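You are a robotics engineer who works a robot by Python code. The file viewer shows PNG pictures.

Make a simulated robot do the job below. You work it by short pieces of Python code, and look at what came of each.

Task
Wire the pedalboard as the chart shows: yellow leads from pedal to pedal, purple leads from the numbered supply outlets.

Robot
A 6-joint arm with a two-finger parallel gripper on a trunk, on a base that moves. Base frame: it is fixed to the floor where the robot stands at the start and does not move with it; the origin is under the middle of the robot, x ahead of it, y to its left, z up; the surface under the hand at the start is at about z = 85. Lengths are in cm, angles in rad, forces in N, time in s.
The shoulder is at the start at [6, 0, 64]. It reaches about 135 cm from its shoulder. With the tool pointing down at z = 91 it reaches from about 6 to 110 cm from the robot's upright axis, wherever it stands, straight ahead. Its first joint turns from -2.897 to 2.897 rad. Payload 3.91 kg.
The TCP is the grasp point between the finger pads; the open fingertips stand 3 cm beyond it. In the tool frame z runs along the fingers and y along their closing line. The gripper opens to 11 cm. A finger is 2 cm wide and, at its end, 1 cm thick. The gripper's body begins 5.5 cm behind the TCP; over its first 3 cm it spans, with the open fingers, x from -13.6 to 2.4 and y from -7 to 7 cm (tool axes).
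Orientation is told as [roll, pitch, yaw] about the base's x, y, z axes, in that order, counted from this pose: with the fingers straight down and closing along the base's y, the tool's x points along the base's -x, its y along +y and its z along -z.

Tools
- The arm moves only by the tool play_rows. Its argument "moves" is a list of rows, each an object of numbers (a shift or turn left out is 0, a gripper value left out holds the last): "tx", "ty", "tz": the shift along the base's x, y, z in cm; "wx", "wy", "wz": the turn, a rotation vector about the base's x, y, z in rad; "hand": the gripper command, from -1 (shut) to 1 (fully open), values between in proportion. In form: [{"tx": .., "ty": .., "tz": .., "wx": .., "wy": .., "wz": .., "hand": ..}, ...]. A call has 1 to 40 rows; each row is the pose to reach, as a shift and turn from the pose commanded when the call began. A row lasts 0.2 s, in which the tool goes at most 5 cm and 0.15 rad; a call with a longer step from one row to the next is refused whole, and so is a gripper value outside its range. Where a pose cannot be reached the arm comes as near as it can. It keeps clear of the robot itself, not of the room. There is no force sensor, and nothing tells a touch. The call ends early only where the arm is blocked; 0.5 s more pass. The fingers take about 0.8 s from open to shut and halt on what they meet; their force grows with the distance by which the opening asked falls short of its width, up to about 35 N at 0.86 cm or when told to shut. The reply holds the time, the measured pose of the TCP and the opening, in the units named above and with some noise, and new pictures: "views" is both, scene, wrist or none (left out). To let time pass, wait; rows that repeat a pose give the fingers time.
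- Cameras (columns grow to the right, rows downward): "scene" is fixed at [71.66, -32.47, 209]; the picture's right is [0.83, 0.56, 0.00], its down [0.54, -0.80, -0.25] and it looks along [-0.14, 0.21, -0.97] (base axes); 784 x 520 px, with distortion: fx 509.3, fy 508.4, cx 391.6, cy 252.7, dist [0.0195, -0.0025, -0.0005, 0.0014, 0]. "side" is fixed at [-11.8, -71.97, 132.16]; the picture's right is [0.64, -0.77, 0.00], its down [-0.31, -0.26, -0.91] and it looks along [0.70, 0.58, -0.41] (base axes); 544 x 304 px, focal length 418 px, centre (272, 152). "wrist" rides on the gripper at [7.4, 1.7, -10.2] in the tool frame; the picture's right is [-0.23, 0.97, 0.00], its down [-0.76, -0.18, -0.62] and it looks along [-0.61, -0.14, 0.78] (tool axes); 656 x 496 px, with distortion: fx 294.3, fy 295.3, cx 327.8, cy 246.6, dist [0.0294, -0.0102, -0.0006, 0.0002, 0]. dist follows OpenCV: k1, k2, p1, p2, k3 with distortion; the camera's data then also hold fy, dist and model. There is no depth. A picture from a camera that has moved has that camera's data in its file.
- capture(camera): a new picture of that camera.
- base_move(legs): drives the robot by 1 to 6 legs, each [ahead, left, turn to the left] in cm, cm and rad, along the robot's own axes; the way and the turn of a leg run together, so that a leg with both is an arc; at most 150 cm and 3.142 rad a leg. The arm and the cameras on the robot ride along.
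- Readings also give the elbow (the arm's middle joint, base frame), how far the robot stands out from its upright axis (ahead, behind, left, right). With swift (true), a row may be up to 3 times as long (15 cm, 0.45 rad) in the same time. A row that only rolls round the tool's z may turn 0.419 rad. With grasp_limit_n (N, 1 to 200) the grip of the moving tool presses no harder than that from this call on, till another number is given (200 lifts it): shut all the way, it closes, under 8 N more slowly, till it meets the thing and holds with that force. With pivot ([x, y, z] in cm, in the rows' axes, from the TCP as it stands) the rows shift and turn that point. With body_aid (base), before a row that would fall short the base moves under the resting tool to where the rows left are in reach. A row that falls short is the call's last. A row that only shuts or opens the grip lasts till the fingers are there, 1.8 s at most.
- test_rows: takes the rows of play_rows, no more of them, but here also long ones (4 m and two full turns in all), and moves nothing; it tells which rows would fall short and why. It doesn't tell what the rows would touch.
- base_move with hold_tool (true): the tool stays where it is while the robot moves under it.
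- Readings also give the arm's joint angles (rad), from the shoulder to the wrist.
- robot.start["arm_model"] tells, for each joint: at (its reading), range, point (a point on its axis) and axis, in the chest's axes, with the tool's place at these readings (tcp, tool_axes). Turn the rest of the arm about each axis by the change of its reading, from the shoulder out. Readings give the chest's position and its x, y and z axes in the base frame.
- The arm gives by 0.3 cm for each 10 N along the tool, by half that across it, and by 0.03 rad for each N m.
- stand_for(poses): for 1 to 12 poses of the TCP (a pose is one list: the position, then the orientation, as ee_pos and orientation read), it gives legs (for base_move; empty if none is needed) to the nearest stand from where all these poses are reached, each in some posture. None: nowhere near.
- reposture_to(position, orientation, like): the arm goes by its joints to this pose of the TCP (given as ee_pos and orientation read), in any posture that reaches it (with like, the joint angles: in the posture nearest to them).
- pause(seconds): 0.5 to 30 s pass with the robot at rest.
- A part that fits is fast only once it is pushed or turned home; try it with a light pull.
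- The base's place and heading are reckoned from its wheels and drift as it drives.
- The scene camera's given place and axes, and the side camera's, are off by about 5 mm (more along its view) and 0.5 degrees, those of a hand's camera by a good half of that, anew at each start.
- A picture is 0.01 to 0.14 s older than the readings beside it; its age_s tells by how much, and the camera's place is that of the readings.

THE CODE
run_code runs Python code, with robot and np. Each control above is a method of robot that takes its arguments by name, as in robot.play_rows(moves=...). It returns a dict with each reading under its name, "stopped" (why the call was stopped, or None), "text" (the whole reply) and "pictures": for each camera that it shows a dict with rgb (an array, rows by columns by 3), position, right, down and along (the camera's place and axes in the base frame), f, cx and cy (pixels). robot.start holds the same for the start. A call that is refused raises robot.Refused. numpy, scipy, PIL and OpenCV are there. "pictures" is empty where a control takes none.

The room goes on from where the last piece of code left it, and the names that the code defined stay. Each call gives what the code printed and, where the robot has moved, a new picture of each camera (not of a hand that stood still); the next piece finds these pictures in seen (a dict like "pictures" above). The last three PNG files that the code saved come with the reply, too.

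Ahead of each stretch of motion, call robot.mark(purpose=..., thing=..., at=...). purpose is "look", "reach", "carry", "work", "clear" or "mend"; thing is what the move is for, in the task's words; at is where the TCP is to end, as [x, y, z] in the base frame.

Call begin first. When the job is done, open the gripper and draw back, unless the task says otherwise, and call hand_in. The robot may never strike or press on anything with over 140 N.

Request:
begin()

```text
The code runs in /workdir/runs/start0.
clock: 0.0
ee_pos: [47.46, -35.87, 115.5]
orientation: [0.001, 0.003, 0.001]
grip_width: 11.0
joint angles: [0.714, -0.061, 0.0, 1.482, 0.0, 1.719, -0.714]
elbow: [6.78, -0.74, 123.62]
robot x, y, heading: [0.15, 0.32, -0.002]
stands out: [61.2, 30.5, 30.5, 42.8]
chest position: [6.04, -0.07, 63.91]
chest axes: [[1.0, 0.0, -0.0023], [0.0, 1.0, 0.0011], [0.0023, -0.0011, 1.0]]
at 0 s; pictures: scene, wrist, side
```

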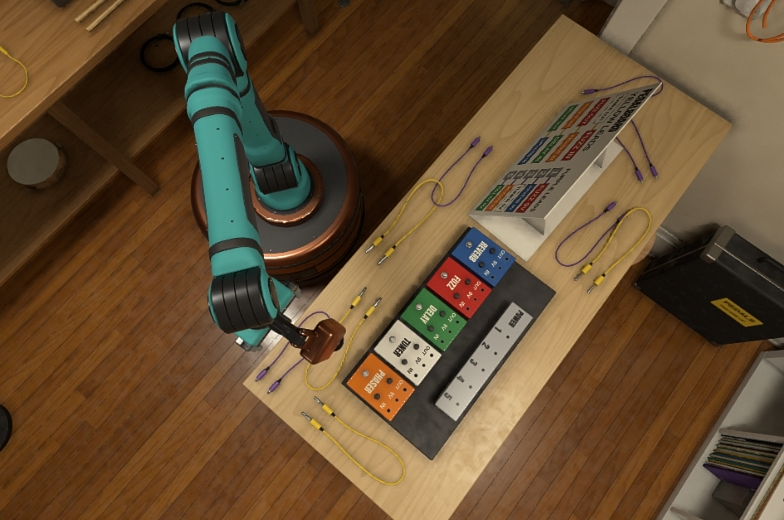

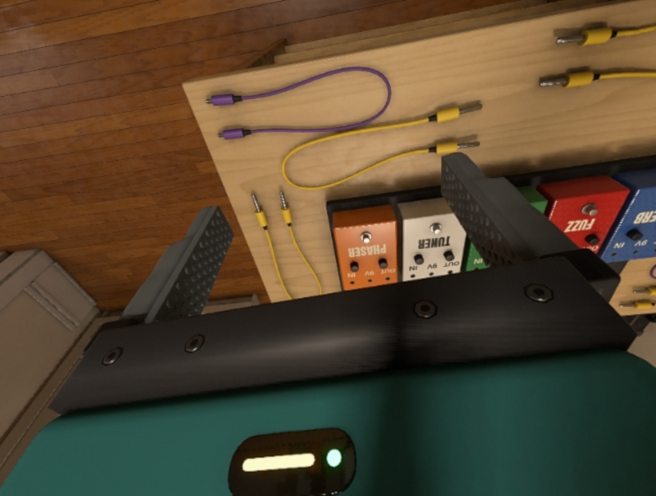

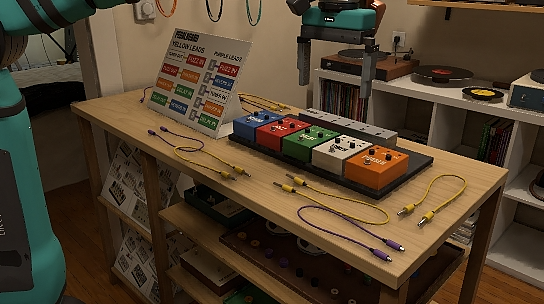

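```python
import cv2, os, json
from PIL import Image
print(robot.start.keys())
for k,v in robot.start.items():
    if k not in('pictures',): print(k, v)
P=robot.start['pictures']
for k,v in P.items():
    print(k,{a:(b if a!='rgb' else b.shape) for a,b in v.items()})
def crop(img,x0,y0,x1,y1,s,name):
    im=Image.fromarray(img[y0:y1,x0:x1]).resize(((x1-x0)*s,(y1-y0)*s),Image.BICUBIC)
    im.save(name); return im
crop(P['side']['rgb'],135,25,265,145,8,'a.png')
im=crop(P['scene']['rgb'],460,70,680,270,5,'b0.png')
im.rotate(125,expand=True,resample=Image.BICUBIC).save('b.png')
crop(P['scene']['rgb'],330,210,570,470,4,'c.png')
print(os.listdir('.'))
```

```text
dict_keys(['stopped', 'text', 'clock', 'ee_pos', 'orientation', 'grip_width', 'joint angles', 'elbow', 'robot x, y, heading', 'stands out', 'chest position', 'chest axes', 'pictures', 'arm_model'])
stopped None
text clock: 0.0
ee_pos: [47.46, -35.87, 115.5]
orientation: [0.001, 0.003, 0.001]
grip_width: 11.0
joint angles: [0.714, -0.061, 0.0, 1.482, 0.0, 1.719, -0.714]
elbow: [6.78, -0.74, 123.62]
robot x, y, heading: [0.15, 0.32, -0.002]
stands out: [61.2, 30.5, 30.5, 42.8]
chest position: [6.04, -0.07, 63.91]
chest axes: [[1.0, 0.0, -0.0023], [0.0, 1.0, 0.0011], [0.0023, -0.0011, 1.0]]
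clock 0.0
ee_pos [47.46, -35.87, 115.5]
orientation [0.001, 0.003, 0.001]
grip_width 11.0
joint angles [0.714, -0.061, 0.0, 1.482, 0.0, 1.719, -0.714]
elbow [6.78, -0.74, 123.62]
robot x, y, heading [0.15, 0.32, -0.002]
stands out [61.2, 30.5, 30.5, 42.8]
chest position [6.04, -0.07, 63.91]
chest axes [[1.0, 0.0, -0.0023], [0.0, 1.0, 0.0011], [0.0023, -0.0011, 1.0]]
arm_model {'at': [0.71314, -0.06039, 0.0, 1.48126, 0.0007, 1.71967, -0.71297], 'range': [[-2.86234, 2.86234], [-1.46608, 2.05949], [0.0, 0.0], [0.03491, 2.56563], [-2.86234, 2.86234], [-2.00713, 2.00713], [-3.00197, 3.00197]], 'point': [[-0.11, 0.06, -14.93], [-0.15, 0.07, 0.07], [-1.0, 0.8, 17.81], [0.5, -0.54, 59.52], [13.06, -11.4, 66.75], [40.87, -35.47, 72.4], [40.89, -35.48, 65.4]], 'axis': [[0.0023, -0.0011, -1.0], [0.6542, 0.7563, 0.0006], [0.0, 0.0, 0.0], [0.6542, 0.7563, 0.0006], [0.7475, -0.6467, 0.1519], [0.6541, 0.7564, 0.0013], [0.0035, -0.0014, -1.0]], 'slides': [False, False, False, False, False, False, False], 'tcp': [40.94, -35.49, 51.9], 'tool_axes': [[-1.0, 0.0, -0.0035], [0.0, 1.0, -0.0014], [0.0035, -0.0014, -1.0]]}
scene {'position': array([ 71.66, -32.47, 209.  ]), 'right': array([0.8284, 0.5602, 0.    ]), 'down': array([ 0.5417, -0.8011, -0.2546]), 'along': array([-0.1426,  0.2109, -0.967 ]), 'f': 509.3, 'cx': 391.6, 'cy': 252.7, 'fy': 508.4, 'dist': array([ 0.0195, -0.0025, -0.0005,  0.0014,  0.    ]), 'model': 'radial', 'age_s': 0.048, 'rgb': (520, 784, 3)}
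wrist {'position': array([ 40.13, -34.12, 125.92]), 'right': array([0.2273, 0.9738, 0.0022]), 'down': array([ 0.762 , -0.1794,  0.6223]), 'along': array([ 0.6063, -0.1398, -0.7828]), 'f': 294.3, 'cx': 327.8, 'cy': 246.6, 'fy': 295.3, 'dist': array([ 0.0294, -0.0102, -0.0006,  0.0002,  0.    ]), 'model': 'radial', 'age_s': 0.04, 'rgb': (496, 656, 3)}
side {'position': array([-11.8 , -71.97, 132.16]), 'right': array([ 0.6361, -0.7716,  0.    ]), 'down': array([-0.3141, -0.2589, -0.9134]), 'along': array([ 0.7048,  0.581 , -0.407 ]), 'f': 417.6, 'cx': 272.0, 'cy': 152.0, 'age_s': 0.038, 'rgb': (304, 544, 3)}
['now.json', '.link', '.new', 'a.png', '.mark', 'c.png', '.shown', 'printed.txt', 'b0.png', 'pics', 'b.png']
at 0 s; pictures: b0.png, b.png, c.png
```

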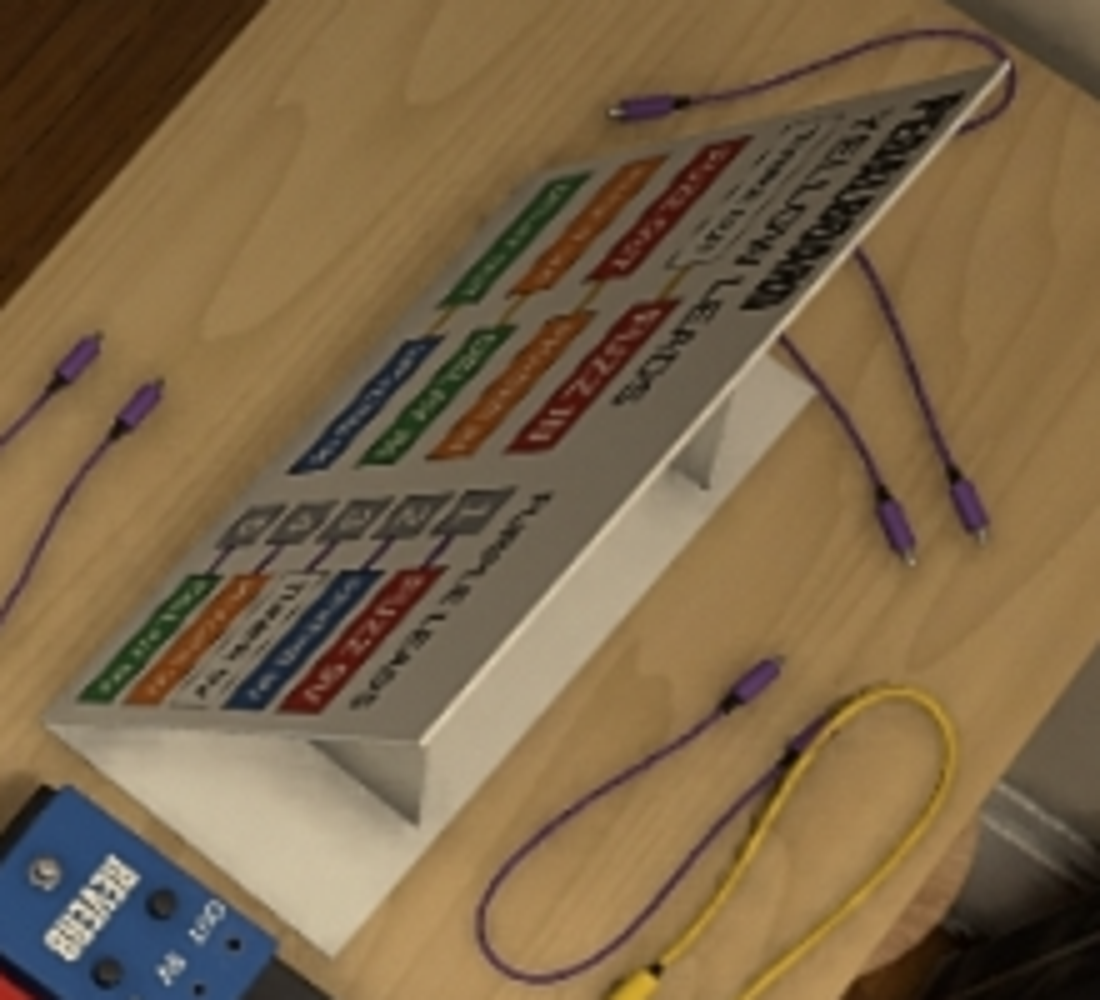

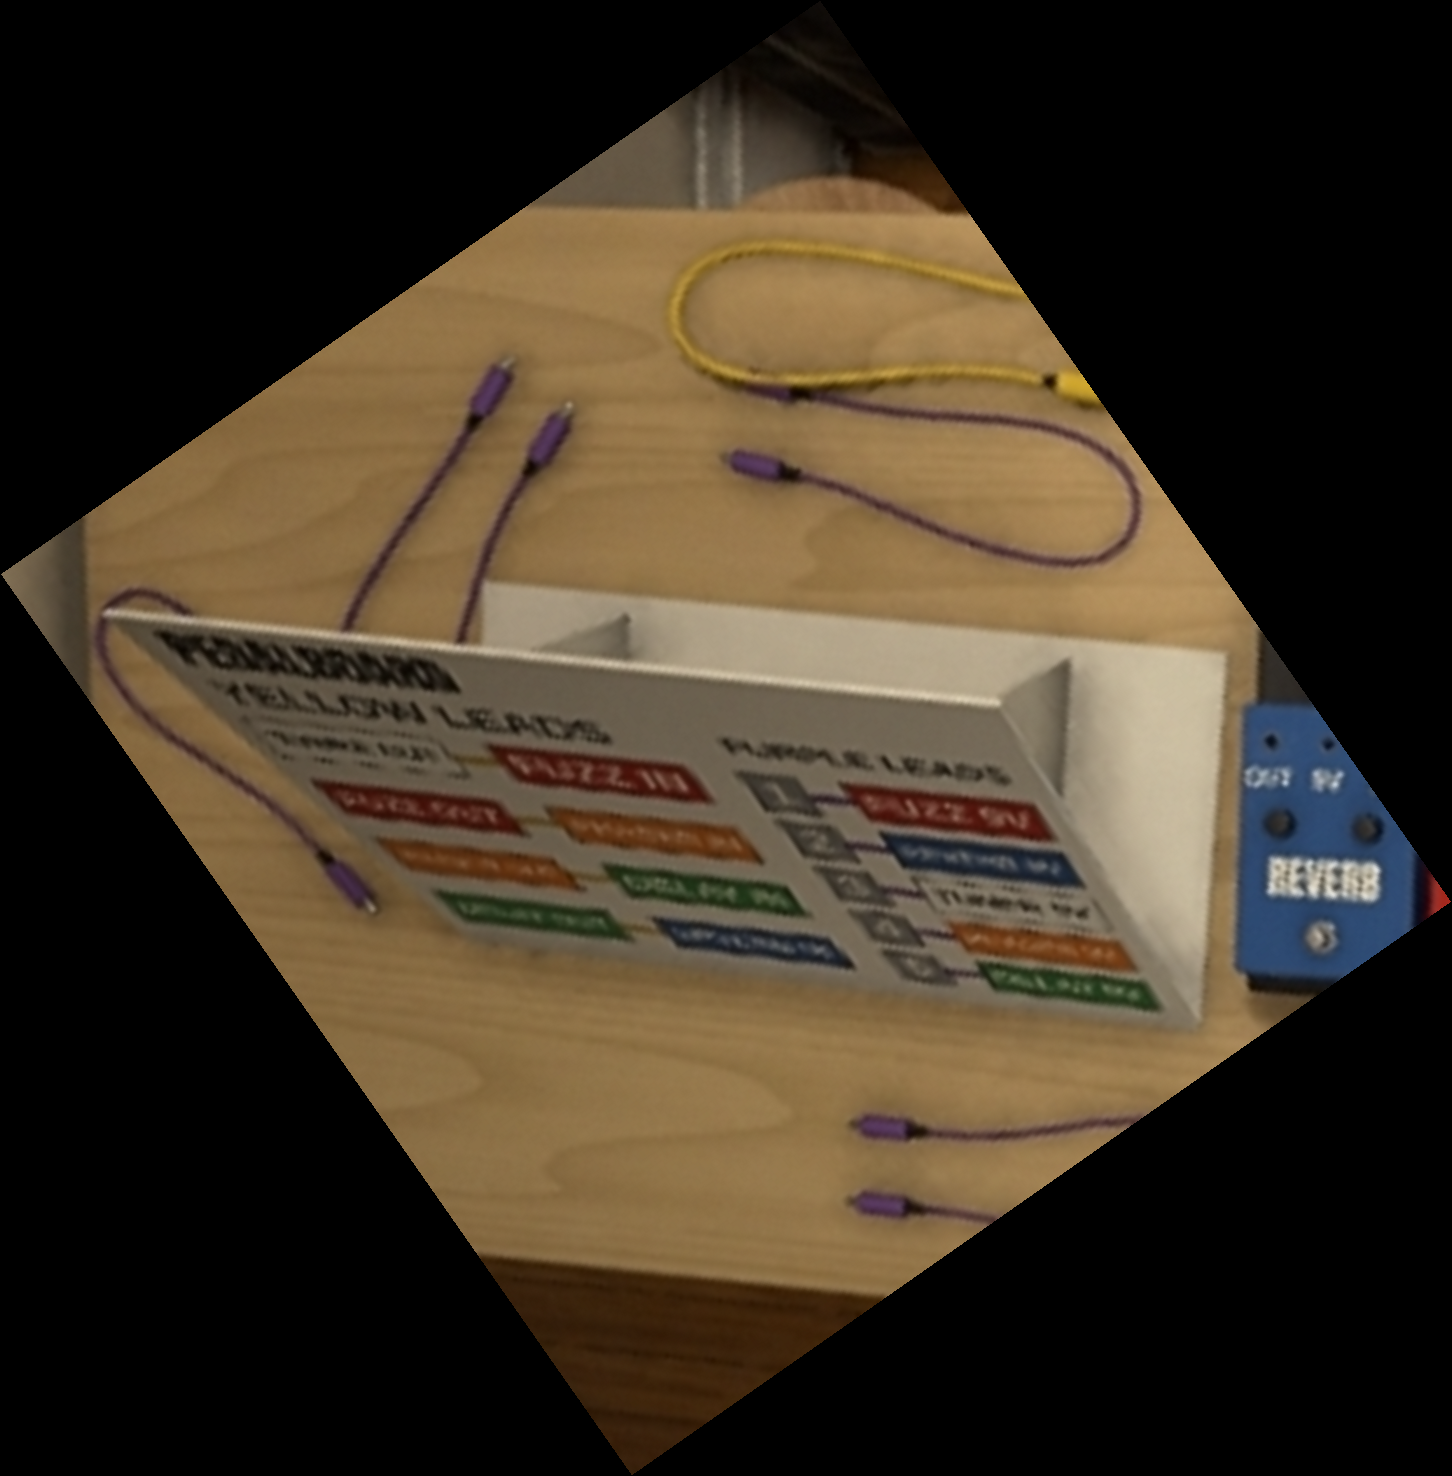

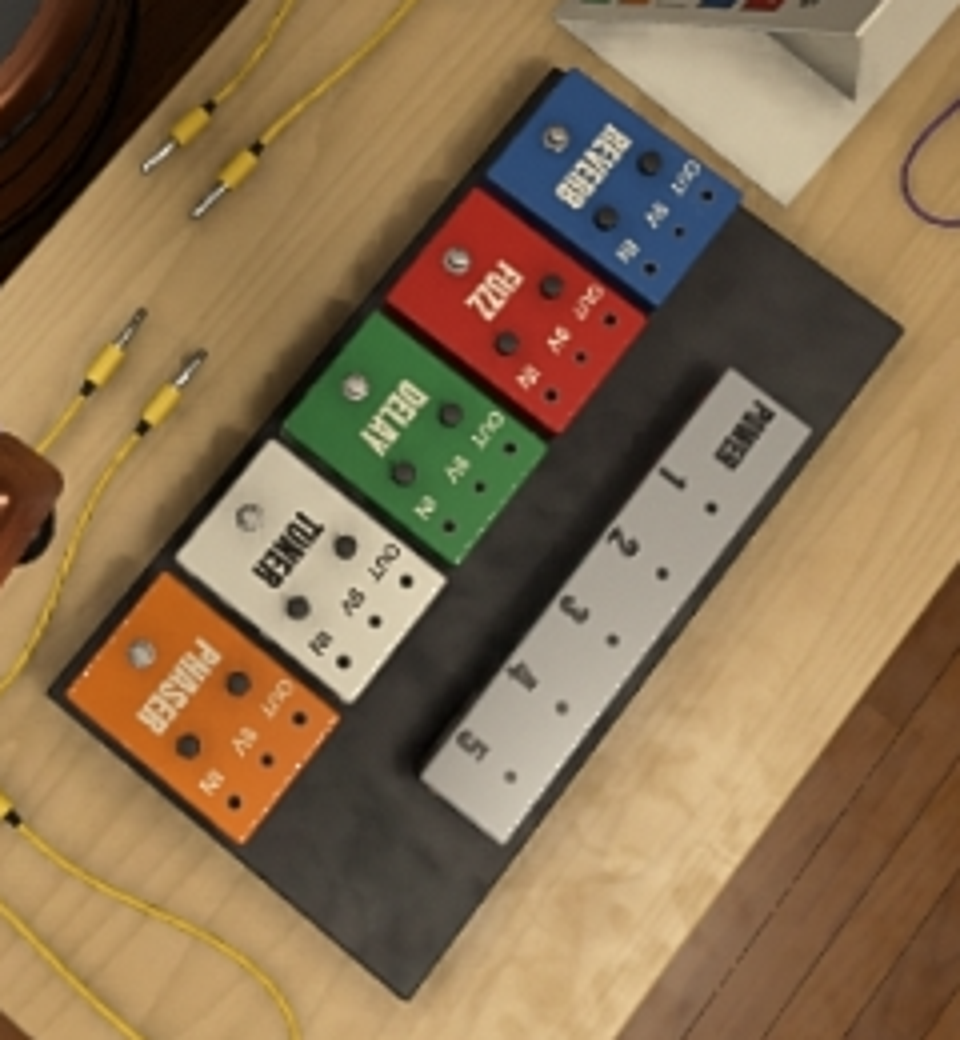

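View /workdir/runs/start0/a.png

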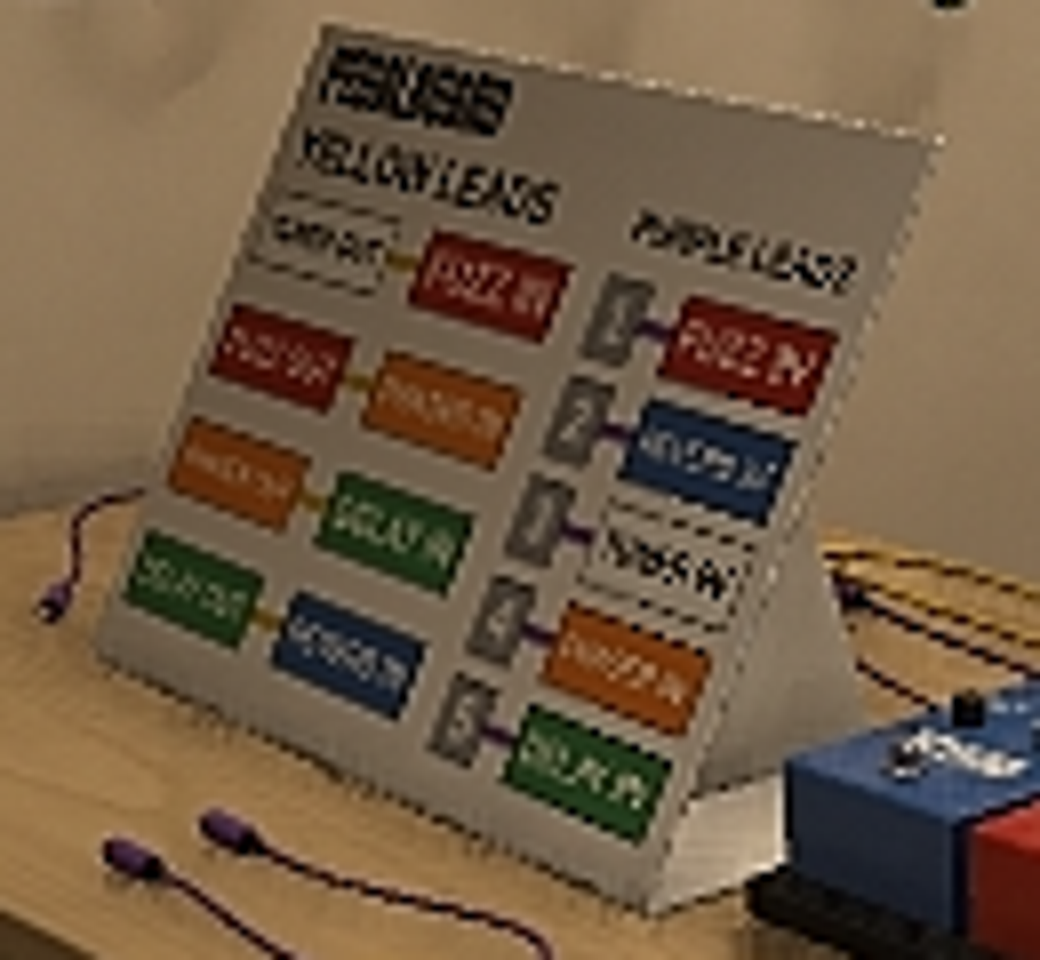

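```python
from scipy.spatial.transform import Rotation as Rot
from PIL import ImageDraw
np.set_printoptions(precision=3,suppress=True,linewidth=160)
def K_of(c): return np.array([[c['f'],0,c['cx']],[0,c.get('fy',c['f']),c['cy']],[0,0,1.]])
def D_of(c): return np.array(c.get('dist',np.zeros(5)),float)
def R_of(c):
    R=np.array([c['right'],c['down'],c['along']],float); u,s,v=np.linalg.svd(R); return u@v
def proj(c,X):
    X=np.asarray(X,float); sh=X.shape[:-1]
    Y=(X.reshape(-1,3)-c['position'])@R_of(c).T
    x=Y[:,0]/Y[:,2]; y=Y[:,1]/Y[:,2]; k1,k2,p1,p2,k3=D_of(c); r2=x*x+y*y
    g=1+k1*r2+k2*r2*r2+k3*r2**3
    xd=x*g+2*p1*x*y+p2*(r2+2*x*x); yd=y*g+p1*(r2+2*y*y)+2*p2*x*y
    K=K_of(c)
    return np.stack([K[0,0]*xd+K[0,2],K[1,1]*yd+K[1,2]],-1).reshape(*sh,2)
def ray(c,uv):
    p=cv2.undistortPoints(np.array(uv,float).reshape(-1,1,2),K_of(c),D_of(c)).reshape(-1,2)
    d=np.c_[p,np.ones(len(p))]@R_of(c); d/=np.linalg.norm(d,axis=1,keepdims=True)
    return d[0] if np.ndim(uv)==1 else d
def onz(c,uv,z):
    d=ray(c,uv); t=(z-c['position'][2])/d[...,2]
    return c['position']+d*np.asarray(t)[...,None]
def tri(obs):
    A=np.zeros((3,3));b=np.zeros(3)
    for c,uv in obs:
        d=ray(c,uv);M=np.eye(3)-np.outer(d,d);A+=M;b+=M@c['position']
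    X=np.linalg.solve(A,b); return X,[np.round(proj(c,X)-uv,1) for c,uv in obs]
def avg(cam,n=6):
    ims=[];c=None
    for i in range(n):
        r=robot.capture(camera=cam); c=r['pictures'][cam]; ims.append(c['rgb'].astype(np.float32))
    c=dict(c); c['rgb']=np.clip(np.mean(ims,0)+.5,0,255).astype(np.uint8); c['all']=ims
    return c
def ortho(c,x0,x1,y0,y1,z,s,name=None,grid=5,gain=1.0):
    # picture: up = +x, left = +y
    xs=x1-(np.arange(int((x1-x0)*s))+.5)/s; ys=y1-(np.arange(int((y1-y0)*s))+.5)/s
    X=np.stack(np.broadcast_arrays(xs[:,None],ys[None,:],z),-1)
    uv=proj(c,X).astype(np.float32)
    im=cv2.remap(c['rgb'],uv[...,0],uv[...,1],cv2.INTER_CUBIC)
    im=np.clip(im*gain,0,255).astype(np.uint8)
    I=Image.fromarray(im); d=ImageDraw.Draw(I)
    if grid:
        for x in np.arange(np.ceil(x0/grid)*grid,x1,grid):
            d.text((2,(x1-x)*s-5),'%g'%x,fill=(255,255,255))
            for y in np.arange(np.ceil(y0/grid)*grid,y1,grid):
                u,v=(y1-y)*s,(x1-x)*s; d.line([u-3,v,u+3,v],fill=(0,255,255)); d.line([u,v-3,u,v+3],fill=(0,255,255))
        for y in np.arange(np.ceil(y0/grid)*grid,y1,grid): d.text(((y1-y)*s-6,2),'%g'%y,fill=(255,255,255))
    if name: I.save(name)
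    return I
S0=avg('scene',8); D0=avg('side',8); W0=avg('wrist',8)
print([np.std(c['all'],0).mean() for c in (S0,D0,W0)], W0['position'],W0['along'])
ortho(S0,30,105,-70,75,85.5,11,'a.png')
crop(D0['rgb'],60,70,520,290,3,'b.png')
crop(W0['rgb'],170,10,656,320,3,'c.png')
```

```text
[np.float32(0.7046277), np.float32(0.67527896), np.float32(2.873927)] [ 40.13 -34.12 125.92] [ 0.606 -0.14  -0.783]
at 0 s; pictures: a.png, b.png, c.png
```

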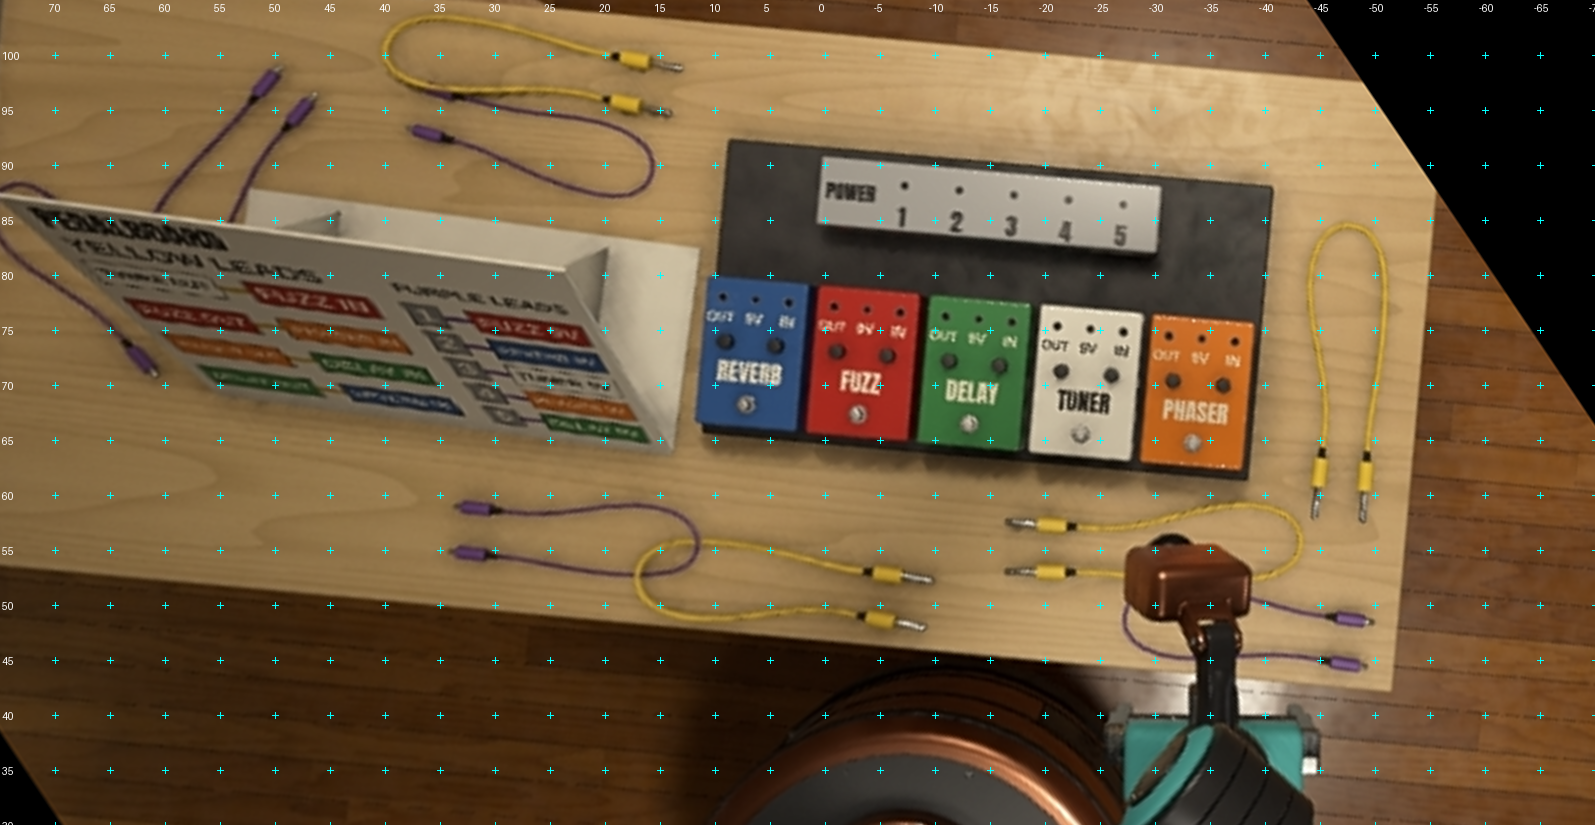

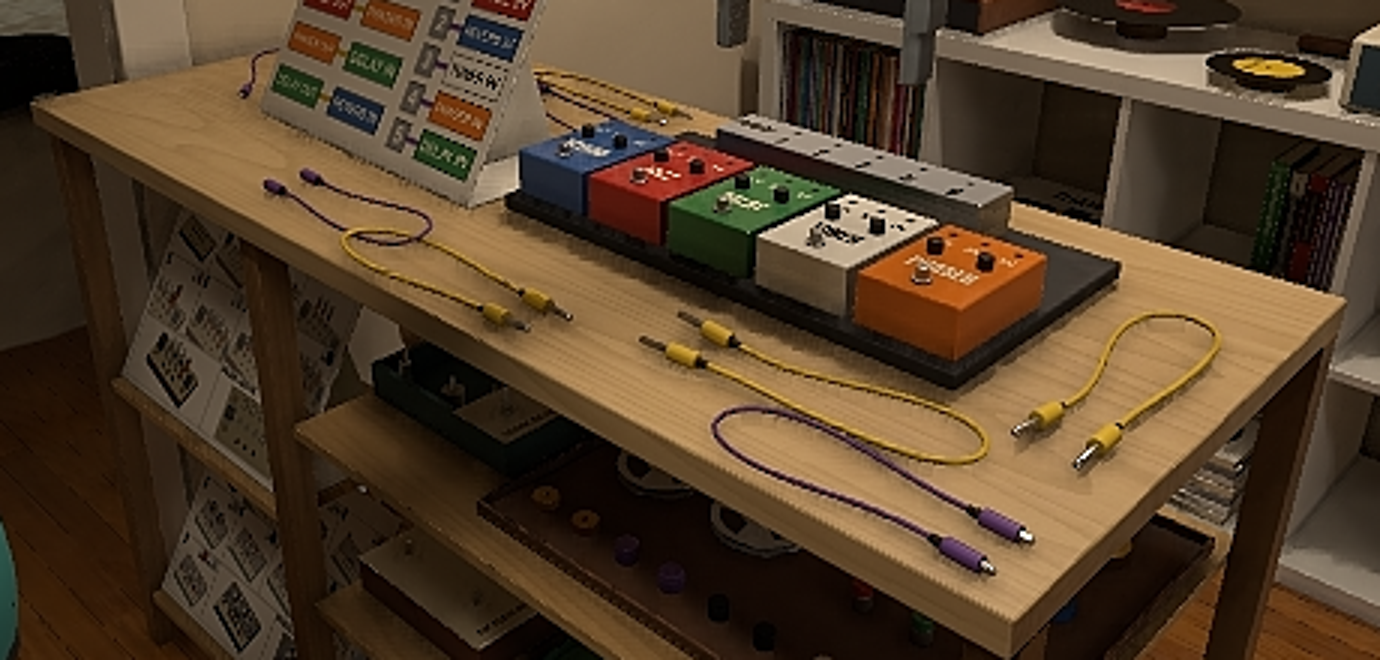

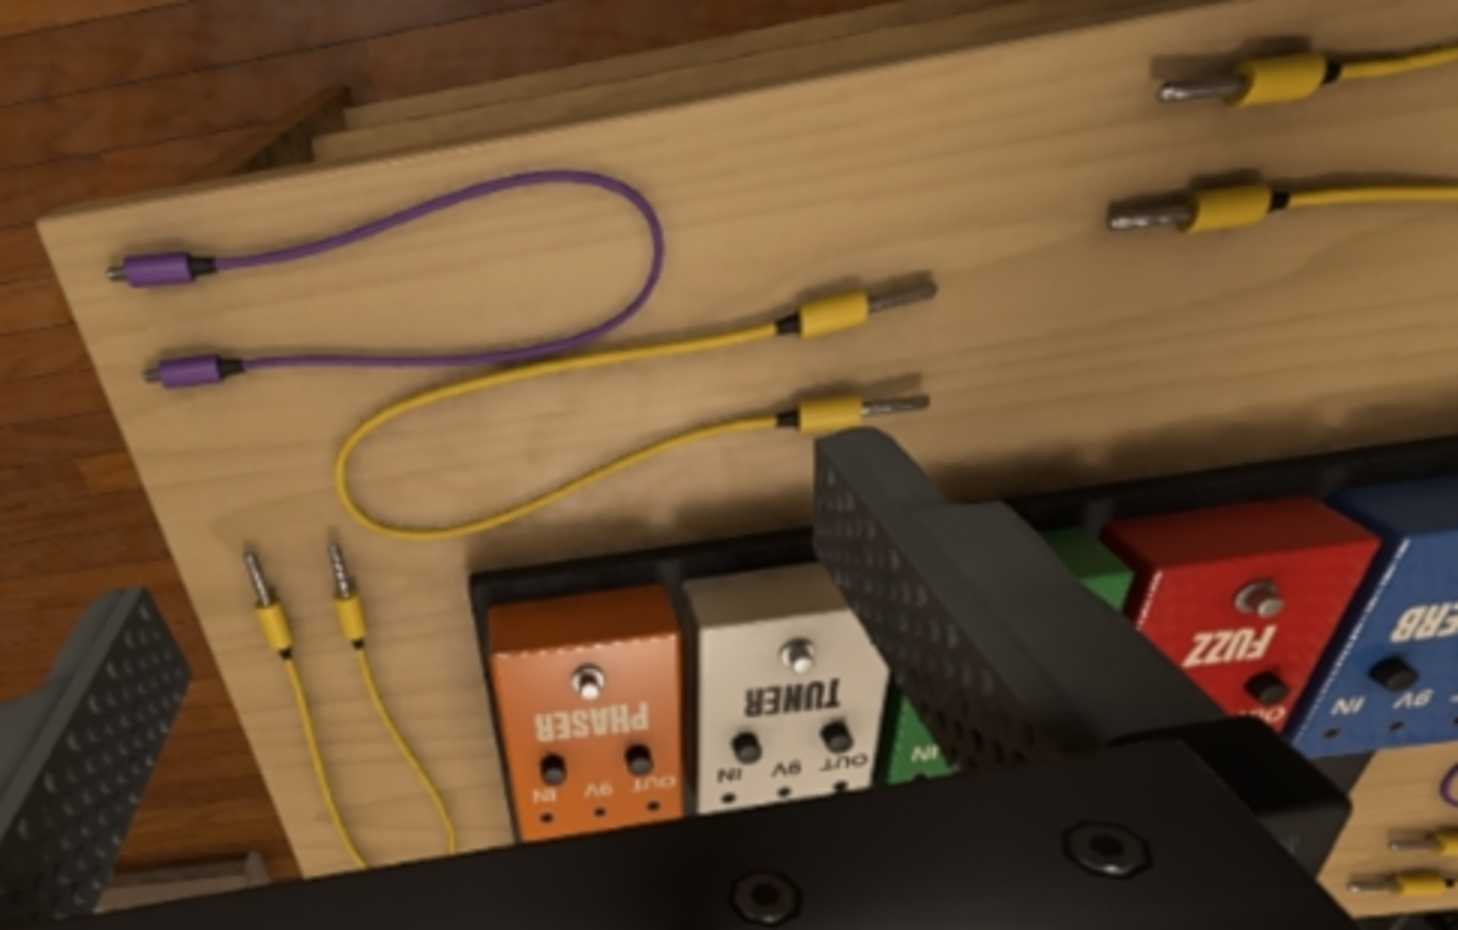

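```python
def cropg(c,x0,y0,x1,y1,s,name=None,step=10,gain=1.0,gamma=1.0,pts=None):
    img=c['rgb'] if isinstance(c,dict) else c
    a=img[y0:y1,x0:x1].astype(float)/255
    a=np.clip((a*gain)**gamma,0,1)*255
    im=Image.fromarray(a.astype(np.uint8)).resize(((x1-x0)*s,(y1-y0)*s),Image.BICUBIC)
    d=ImageDraw.Draw(im)
    if step:
        for x in range(-(-x0//step)*step,x1,step):
            u=(x-x0+.5)*s; d.line([u,0,u,8],fill=(0,255,255)); d.text((u+2,8),str(x),fill=(0,255,255))
        for y in range(-(-y0//step)*step,y1,step):
            v=(y-y0+.5)*s; d.line([0,v,8,v],fill=(0,255,255)); d.text((10,v-5),str(y),fill=(0,255,255))
    if pts is not None:
        for p in np.reshape(pts,(-1,2)):
            u,v=(p[0]-x0+.5)*s,(p[1]-y0+.5)*s
            d.line([u-4,v,u+4,v],fill=(0,255,0)); d.line([u,v-4,u,v+4],fill=(0,255,0))
    if name: im.save(name)
    return im
R0=np.diag([-1.,1,-1])
def Rori(o): return Rot.from_euler('xyz',o).as_matrix()@R0
def oriR(R): return Rot.from_matrix(R@R0.T).as_euler('xyz')
p0=np.array(robot.start['ee_pos']);Rs=Rori(robot.start['orientation'])
T=np.array([[0,0,0],[0,5.5,3],[0,-5.5,3],[7.4,1.7,-10.2],[-13.6,0,-5.5],[-13.6,0,-8.5],[2.4,7,-5.5],[2.4,-7,-5.5]])
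Xw=p0+T@Rs.T
cropg(D0,270,0,410,110,8,'a.png',gamma=.6,pts=proj(D0,Xw))
cropg(S0,200,255,360,385,7,'b.png',gamma=.6,pts=proj(S0,Xw))
cropg(W0,0,0,656,496,2,'c.png',step=50,gamma=.6,pts=proj(W0,Xw[:3]))
print(proj(D0,Xw),proj(S0,Xw))
```

```text
[[331.103  75.469]
 [303.543  87.458]
 [359.038  99.01 ]
 [298.313  14.036]
 [372.431  32.5  ]
 [374.089  15.449]
 [289.528  39.067]
 [365.209  48.822]] [[271.556 325.967]
 [292.686 303.774]
 [257.175 352.355]
 [228.401 285.586]
 [328.379 367.533]
 [326.203 366.912]
 [277.875 281.731]
 [227.858 348.668]]
at 0 s; pictures: a.png, b.png, c.png
```

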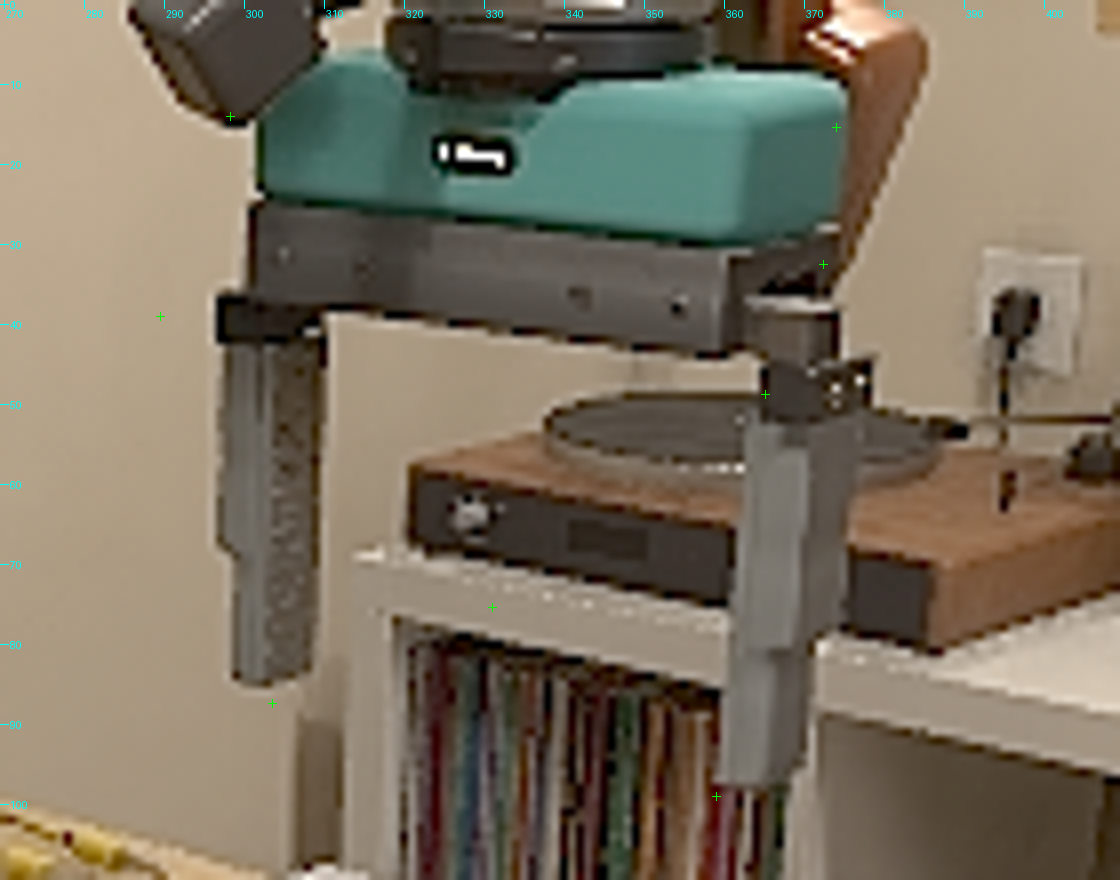

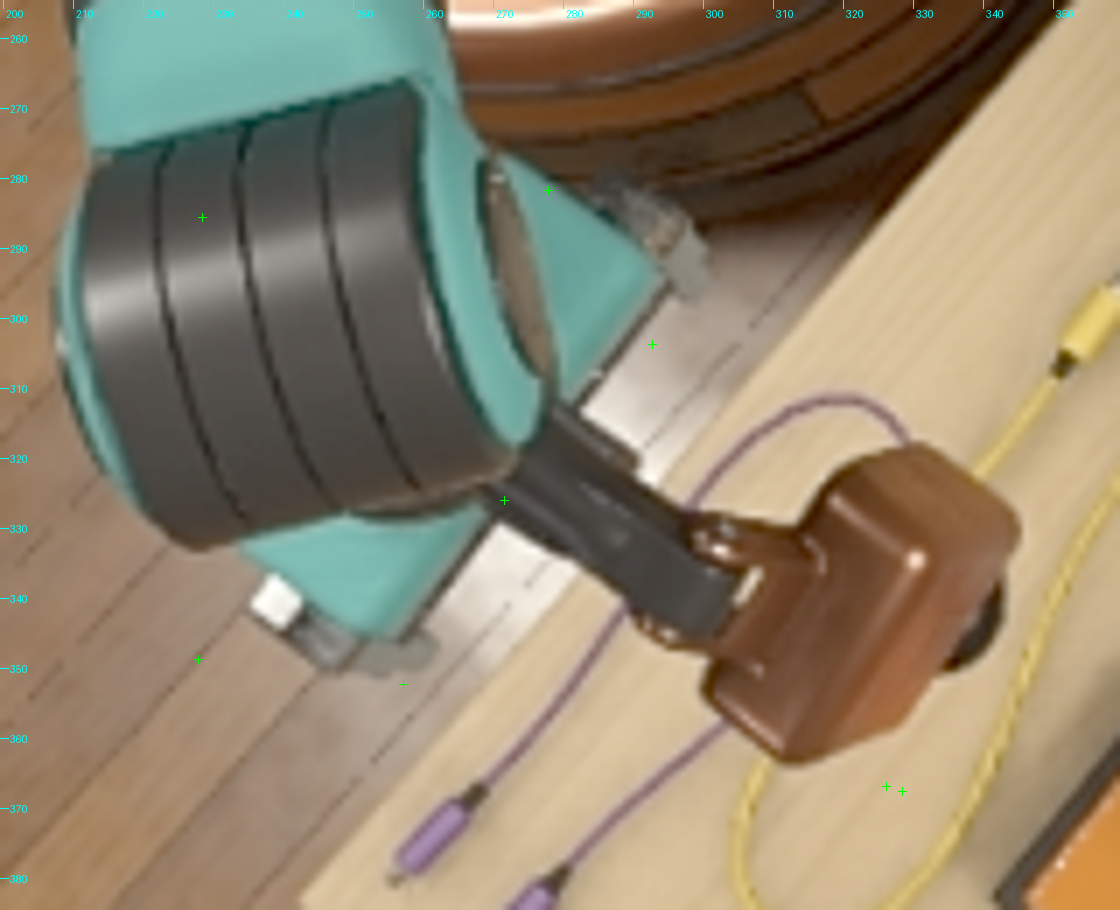

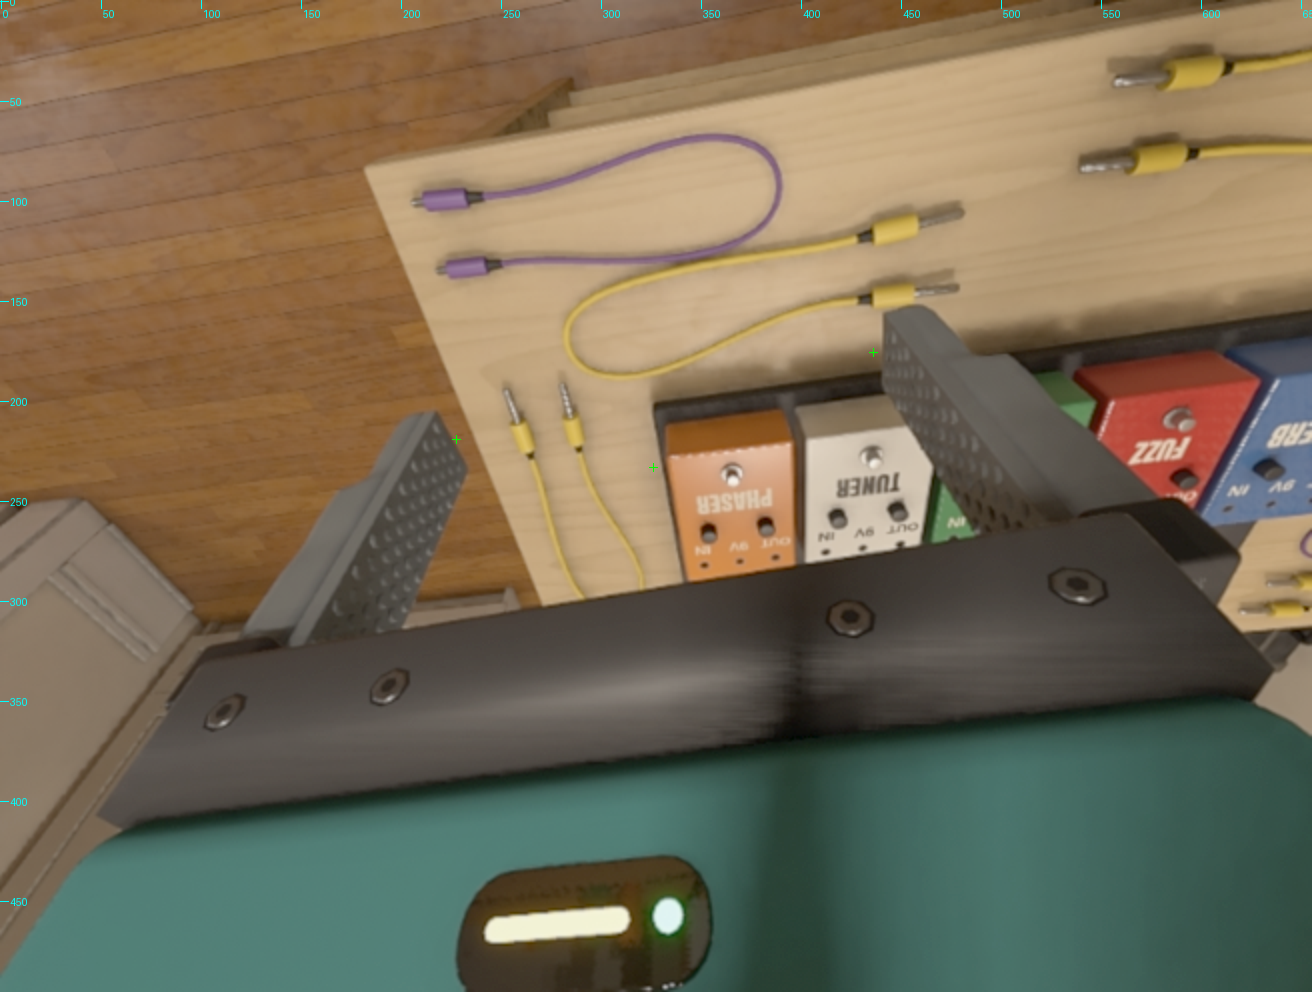

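```python
import time
cropg(D0,220,100,440,205,7,'a.png',gamma=.7)
cropg(S0,335,295,500,465,7,'b.png',gamma=.7)
cropg(W0,315,160,656,300,5,'c.png',gamma=.7)
```

```text
at 0 s; pictures: a.png, b.png, c.png
```

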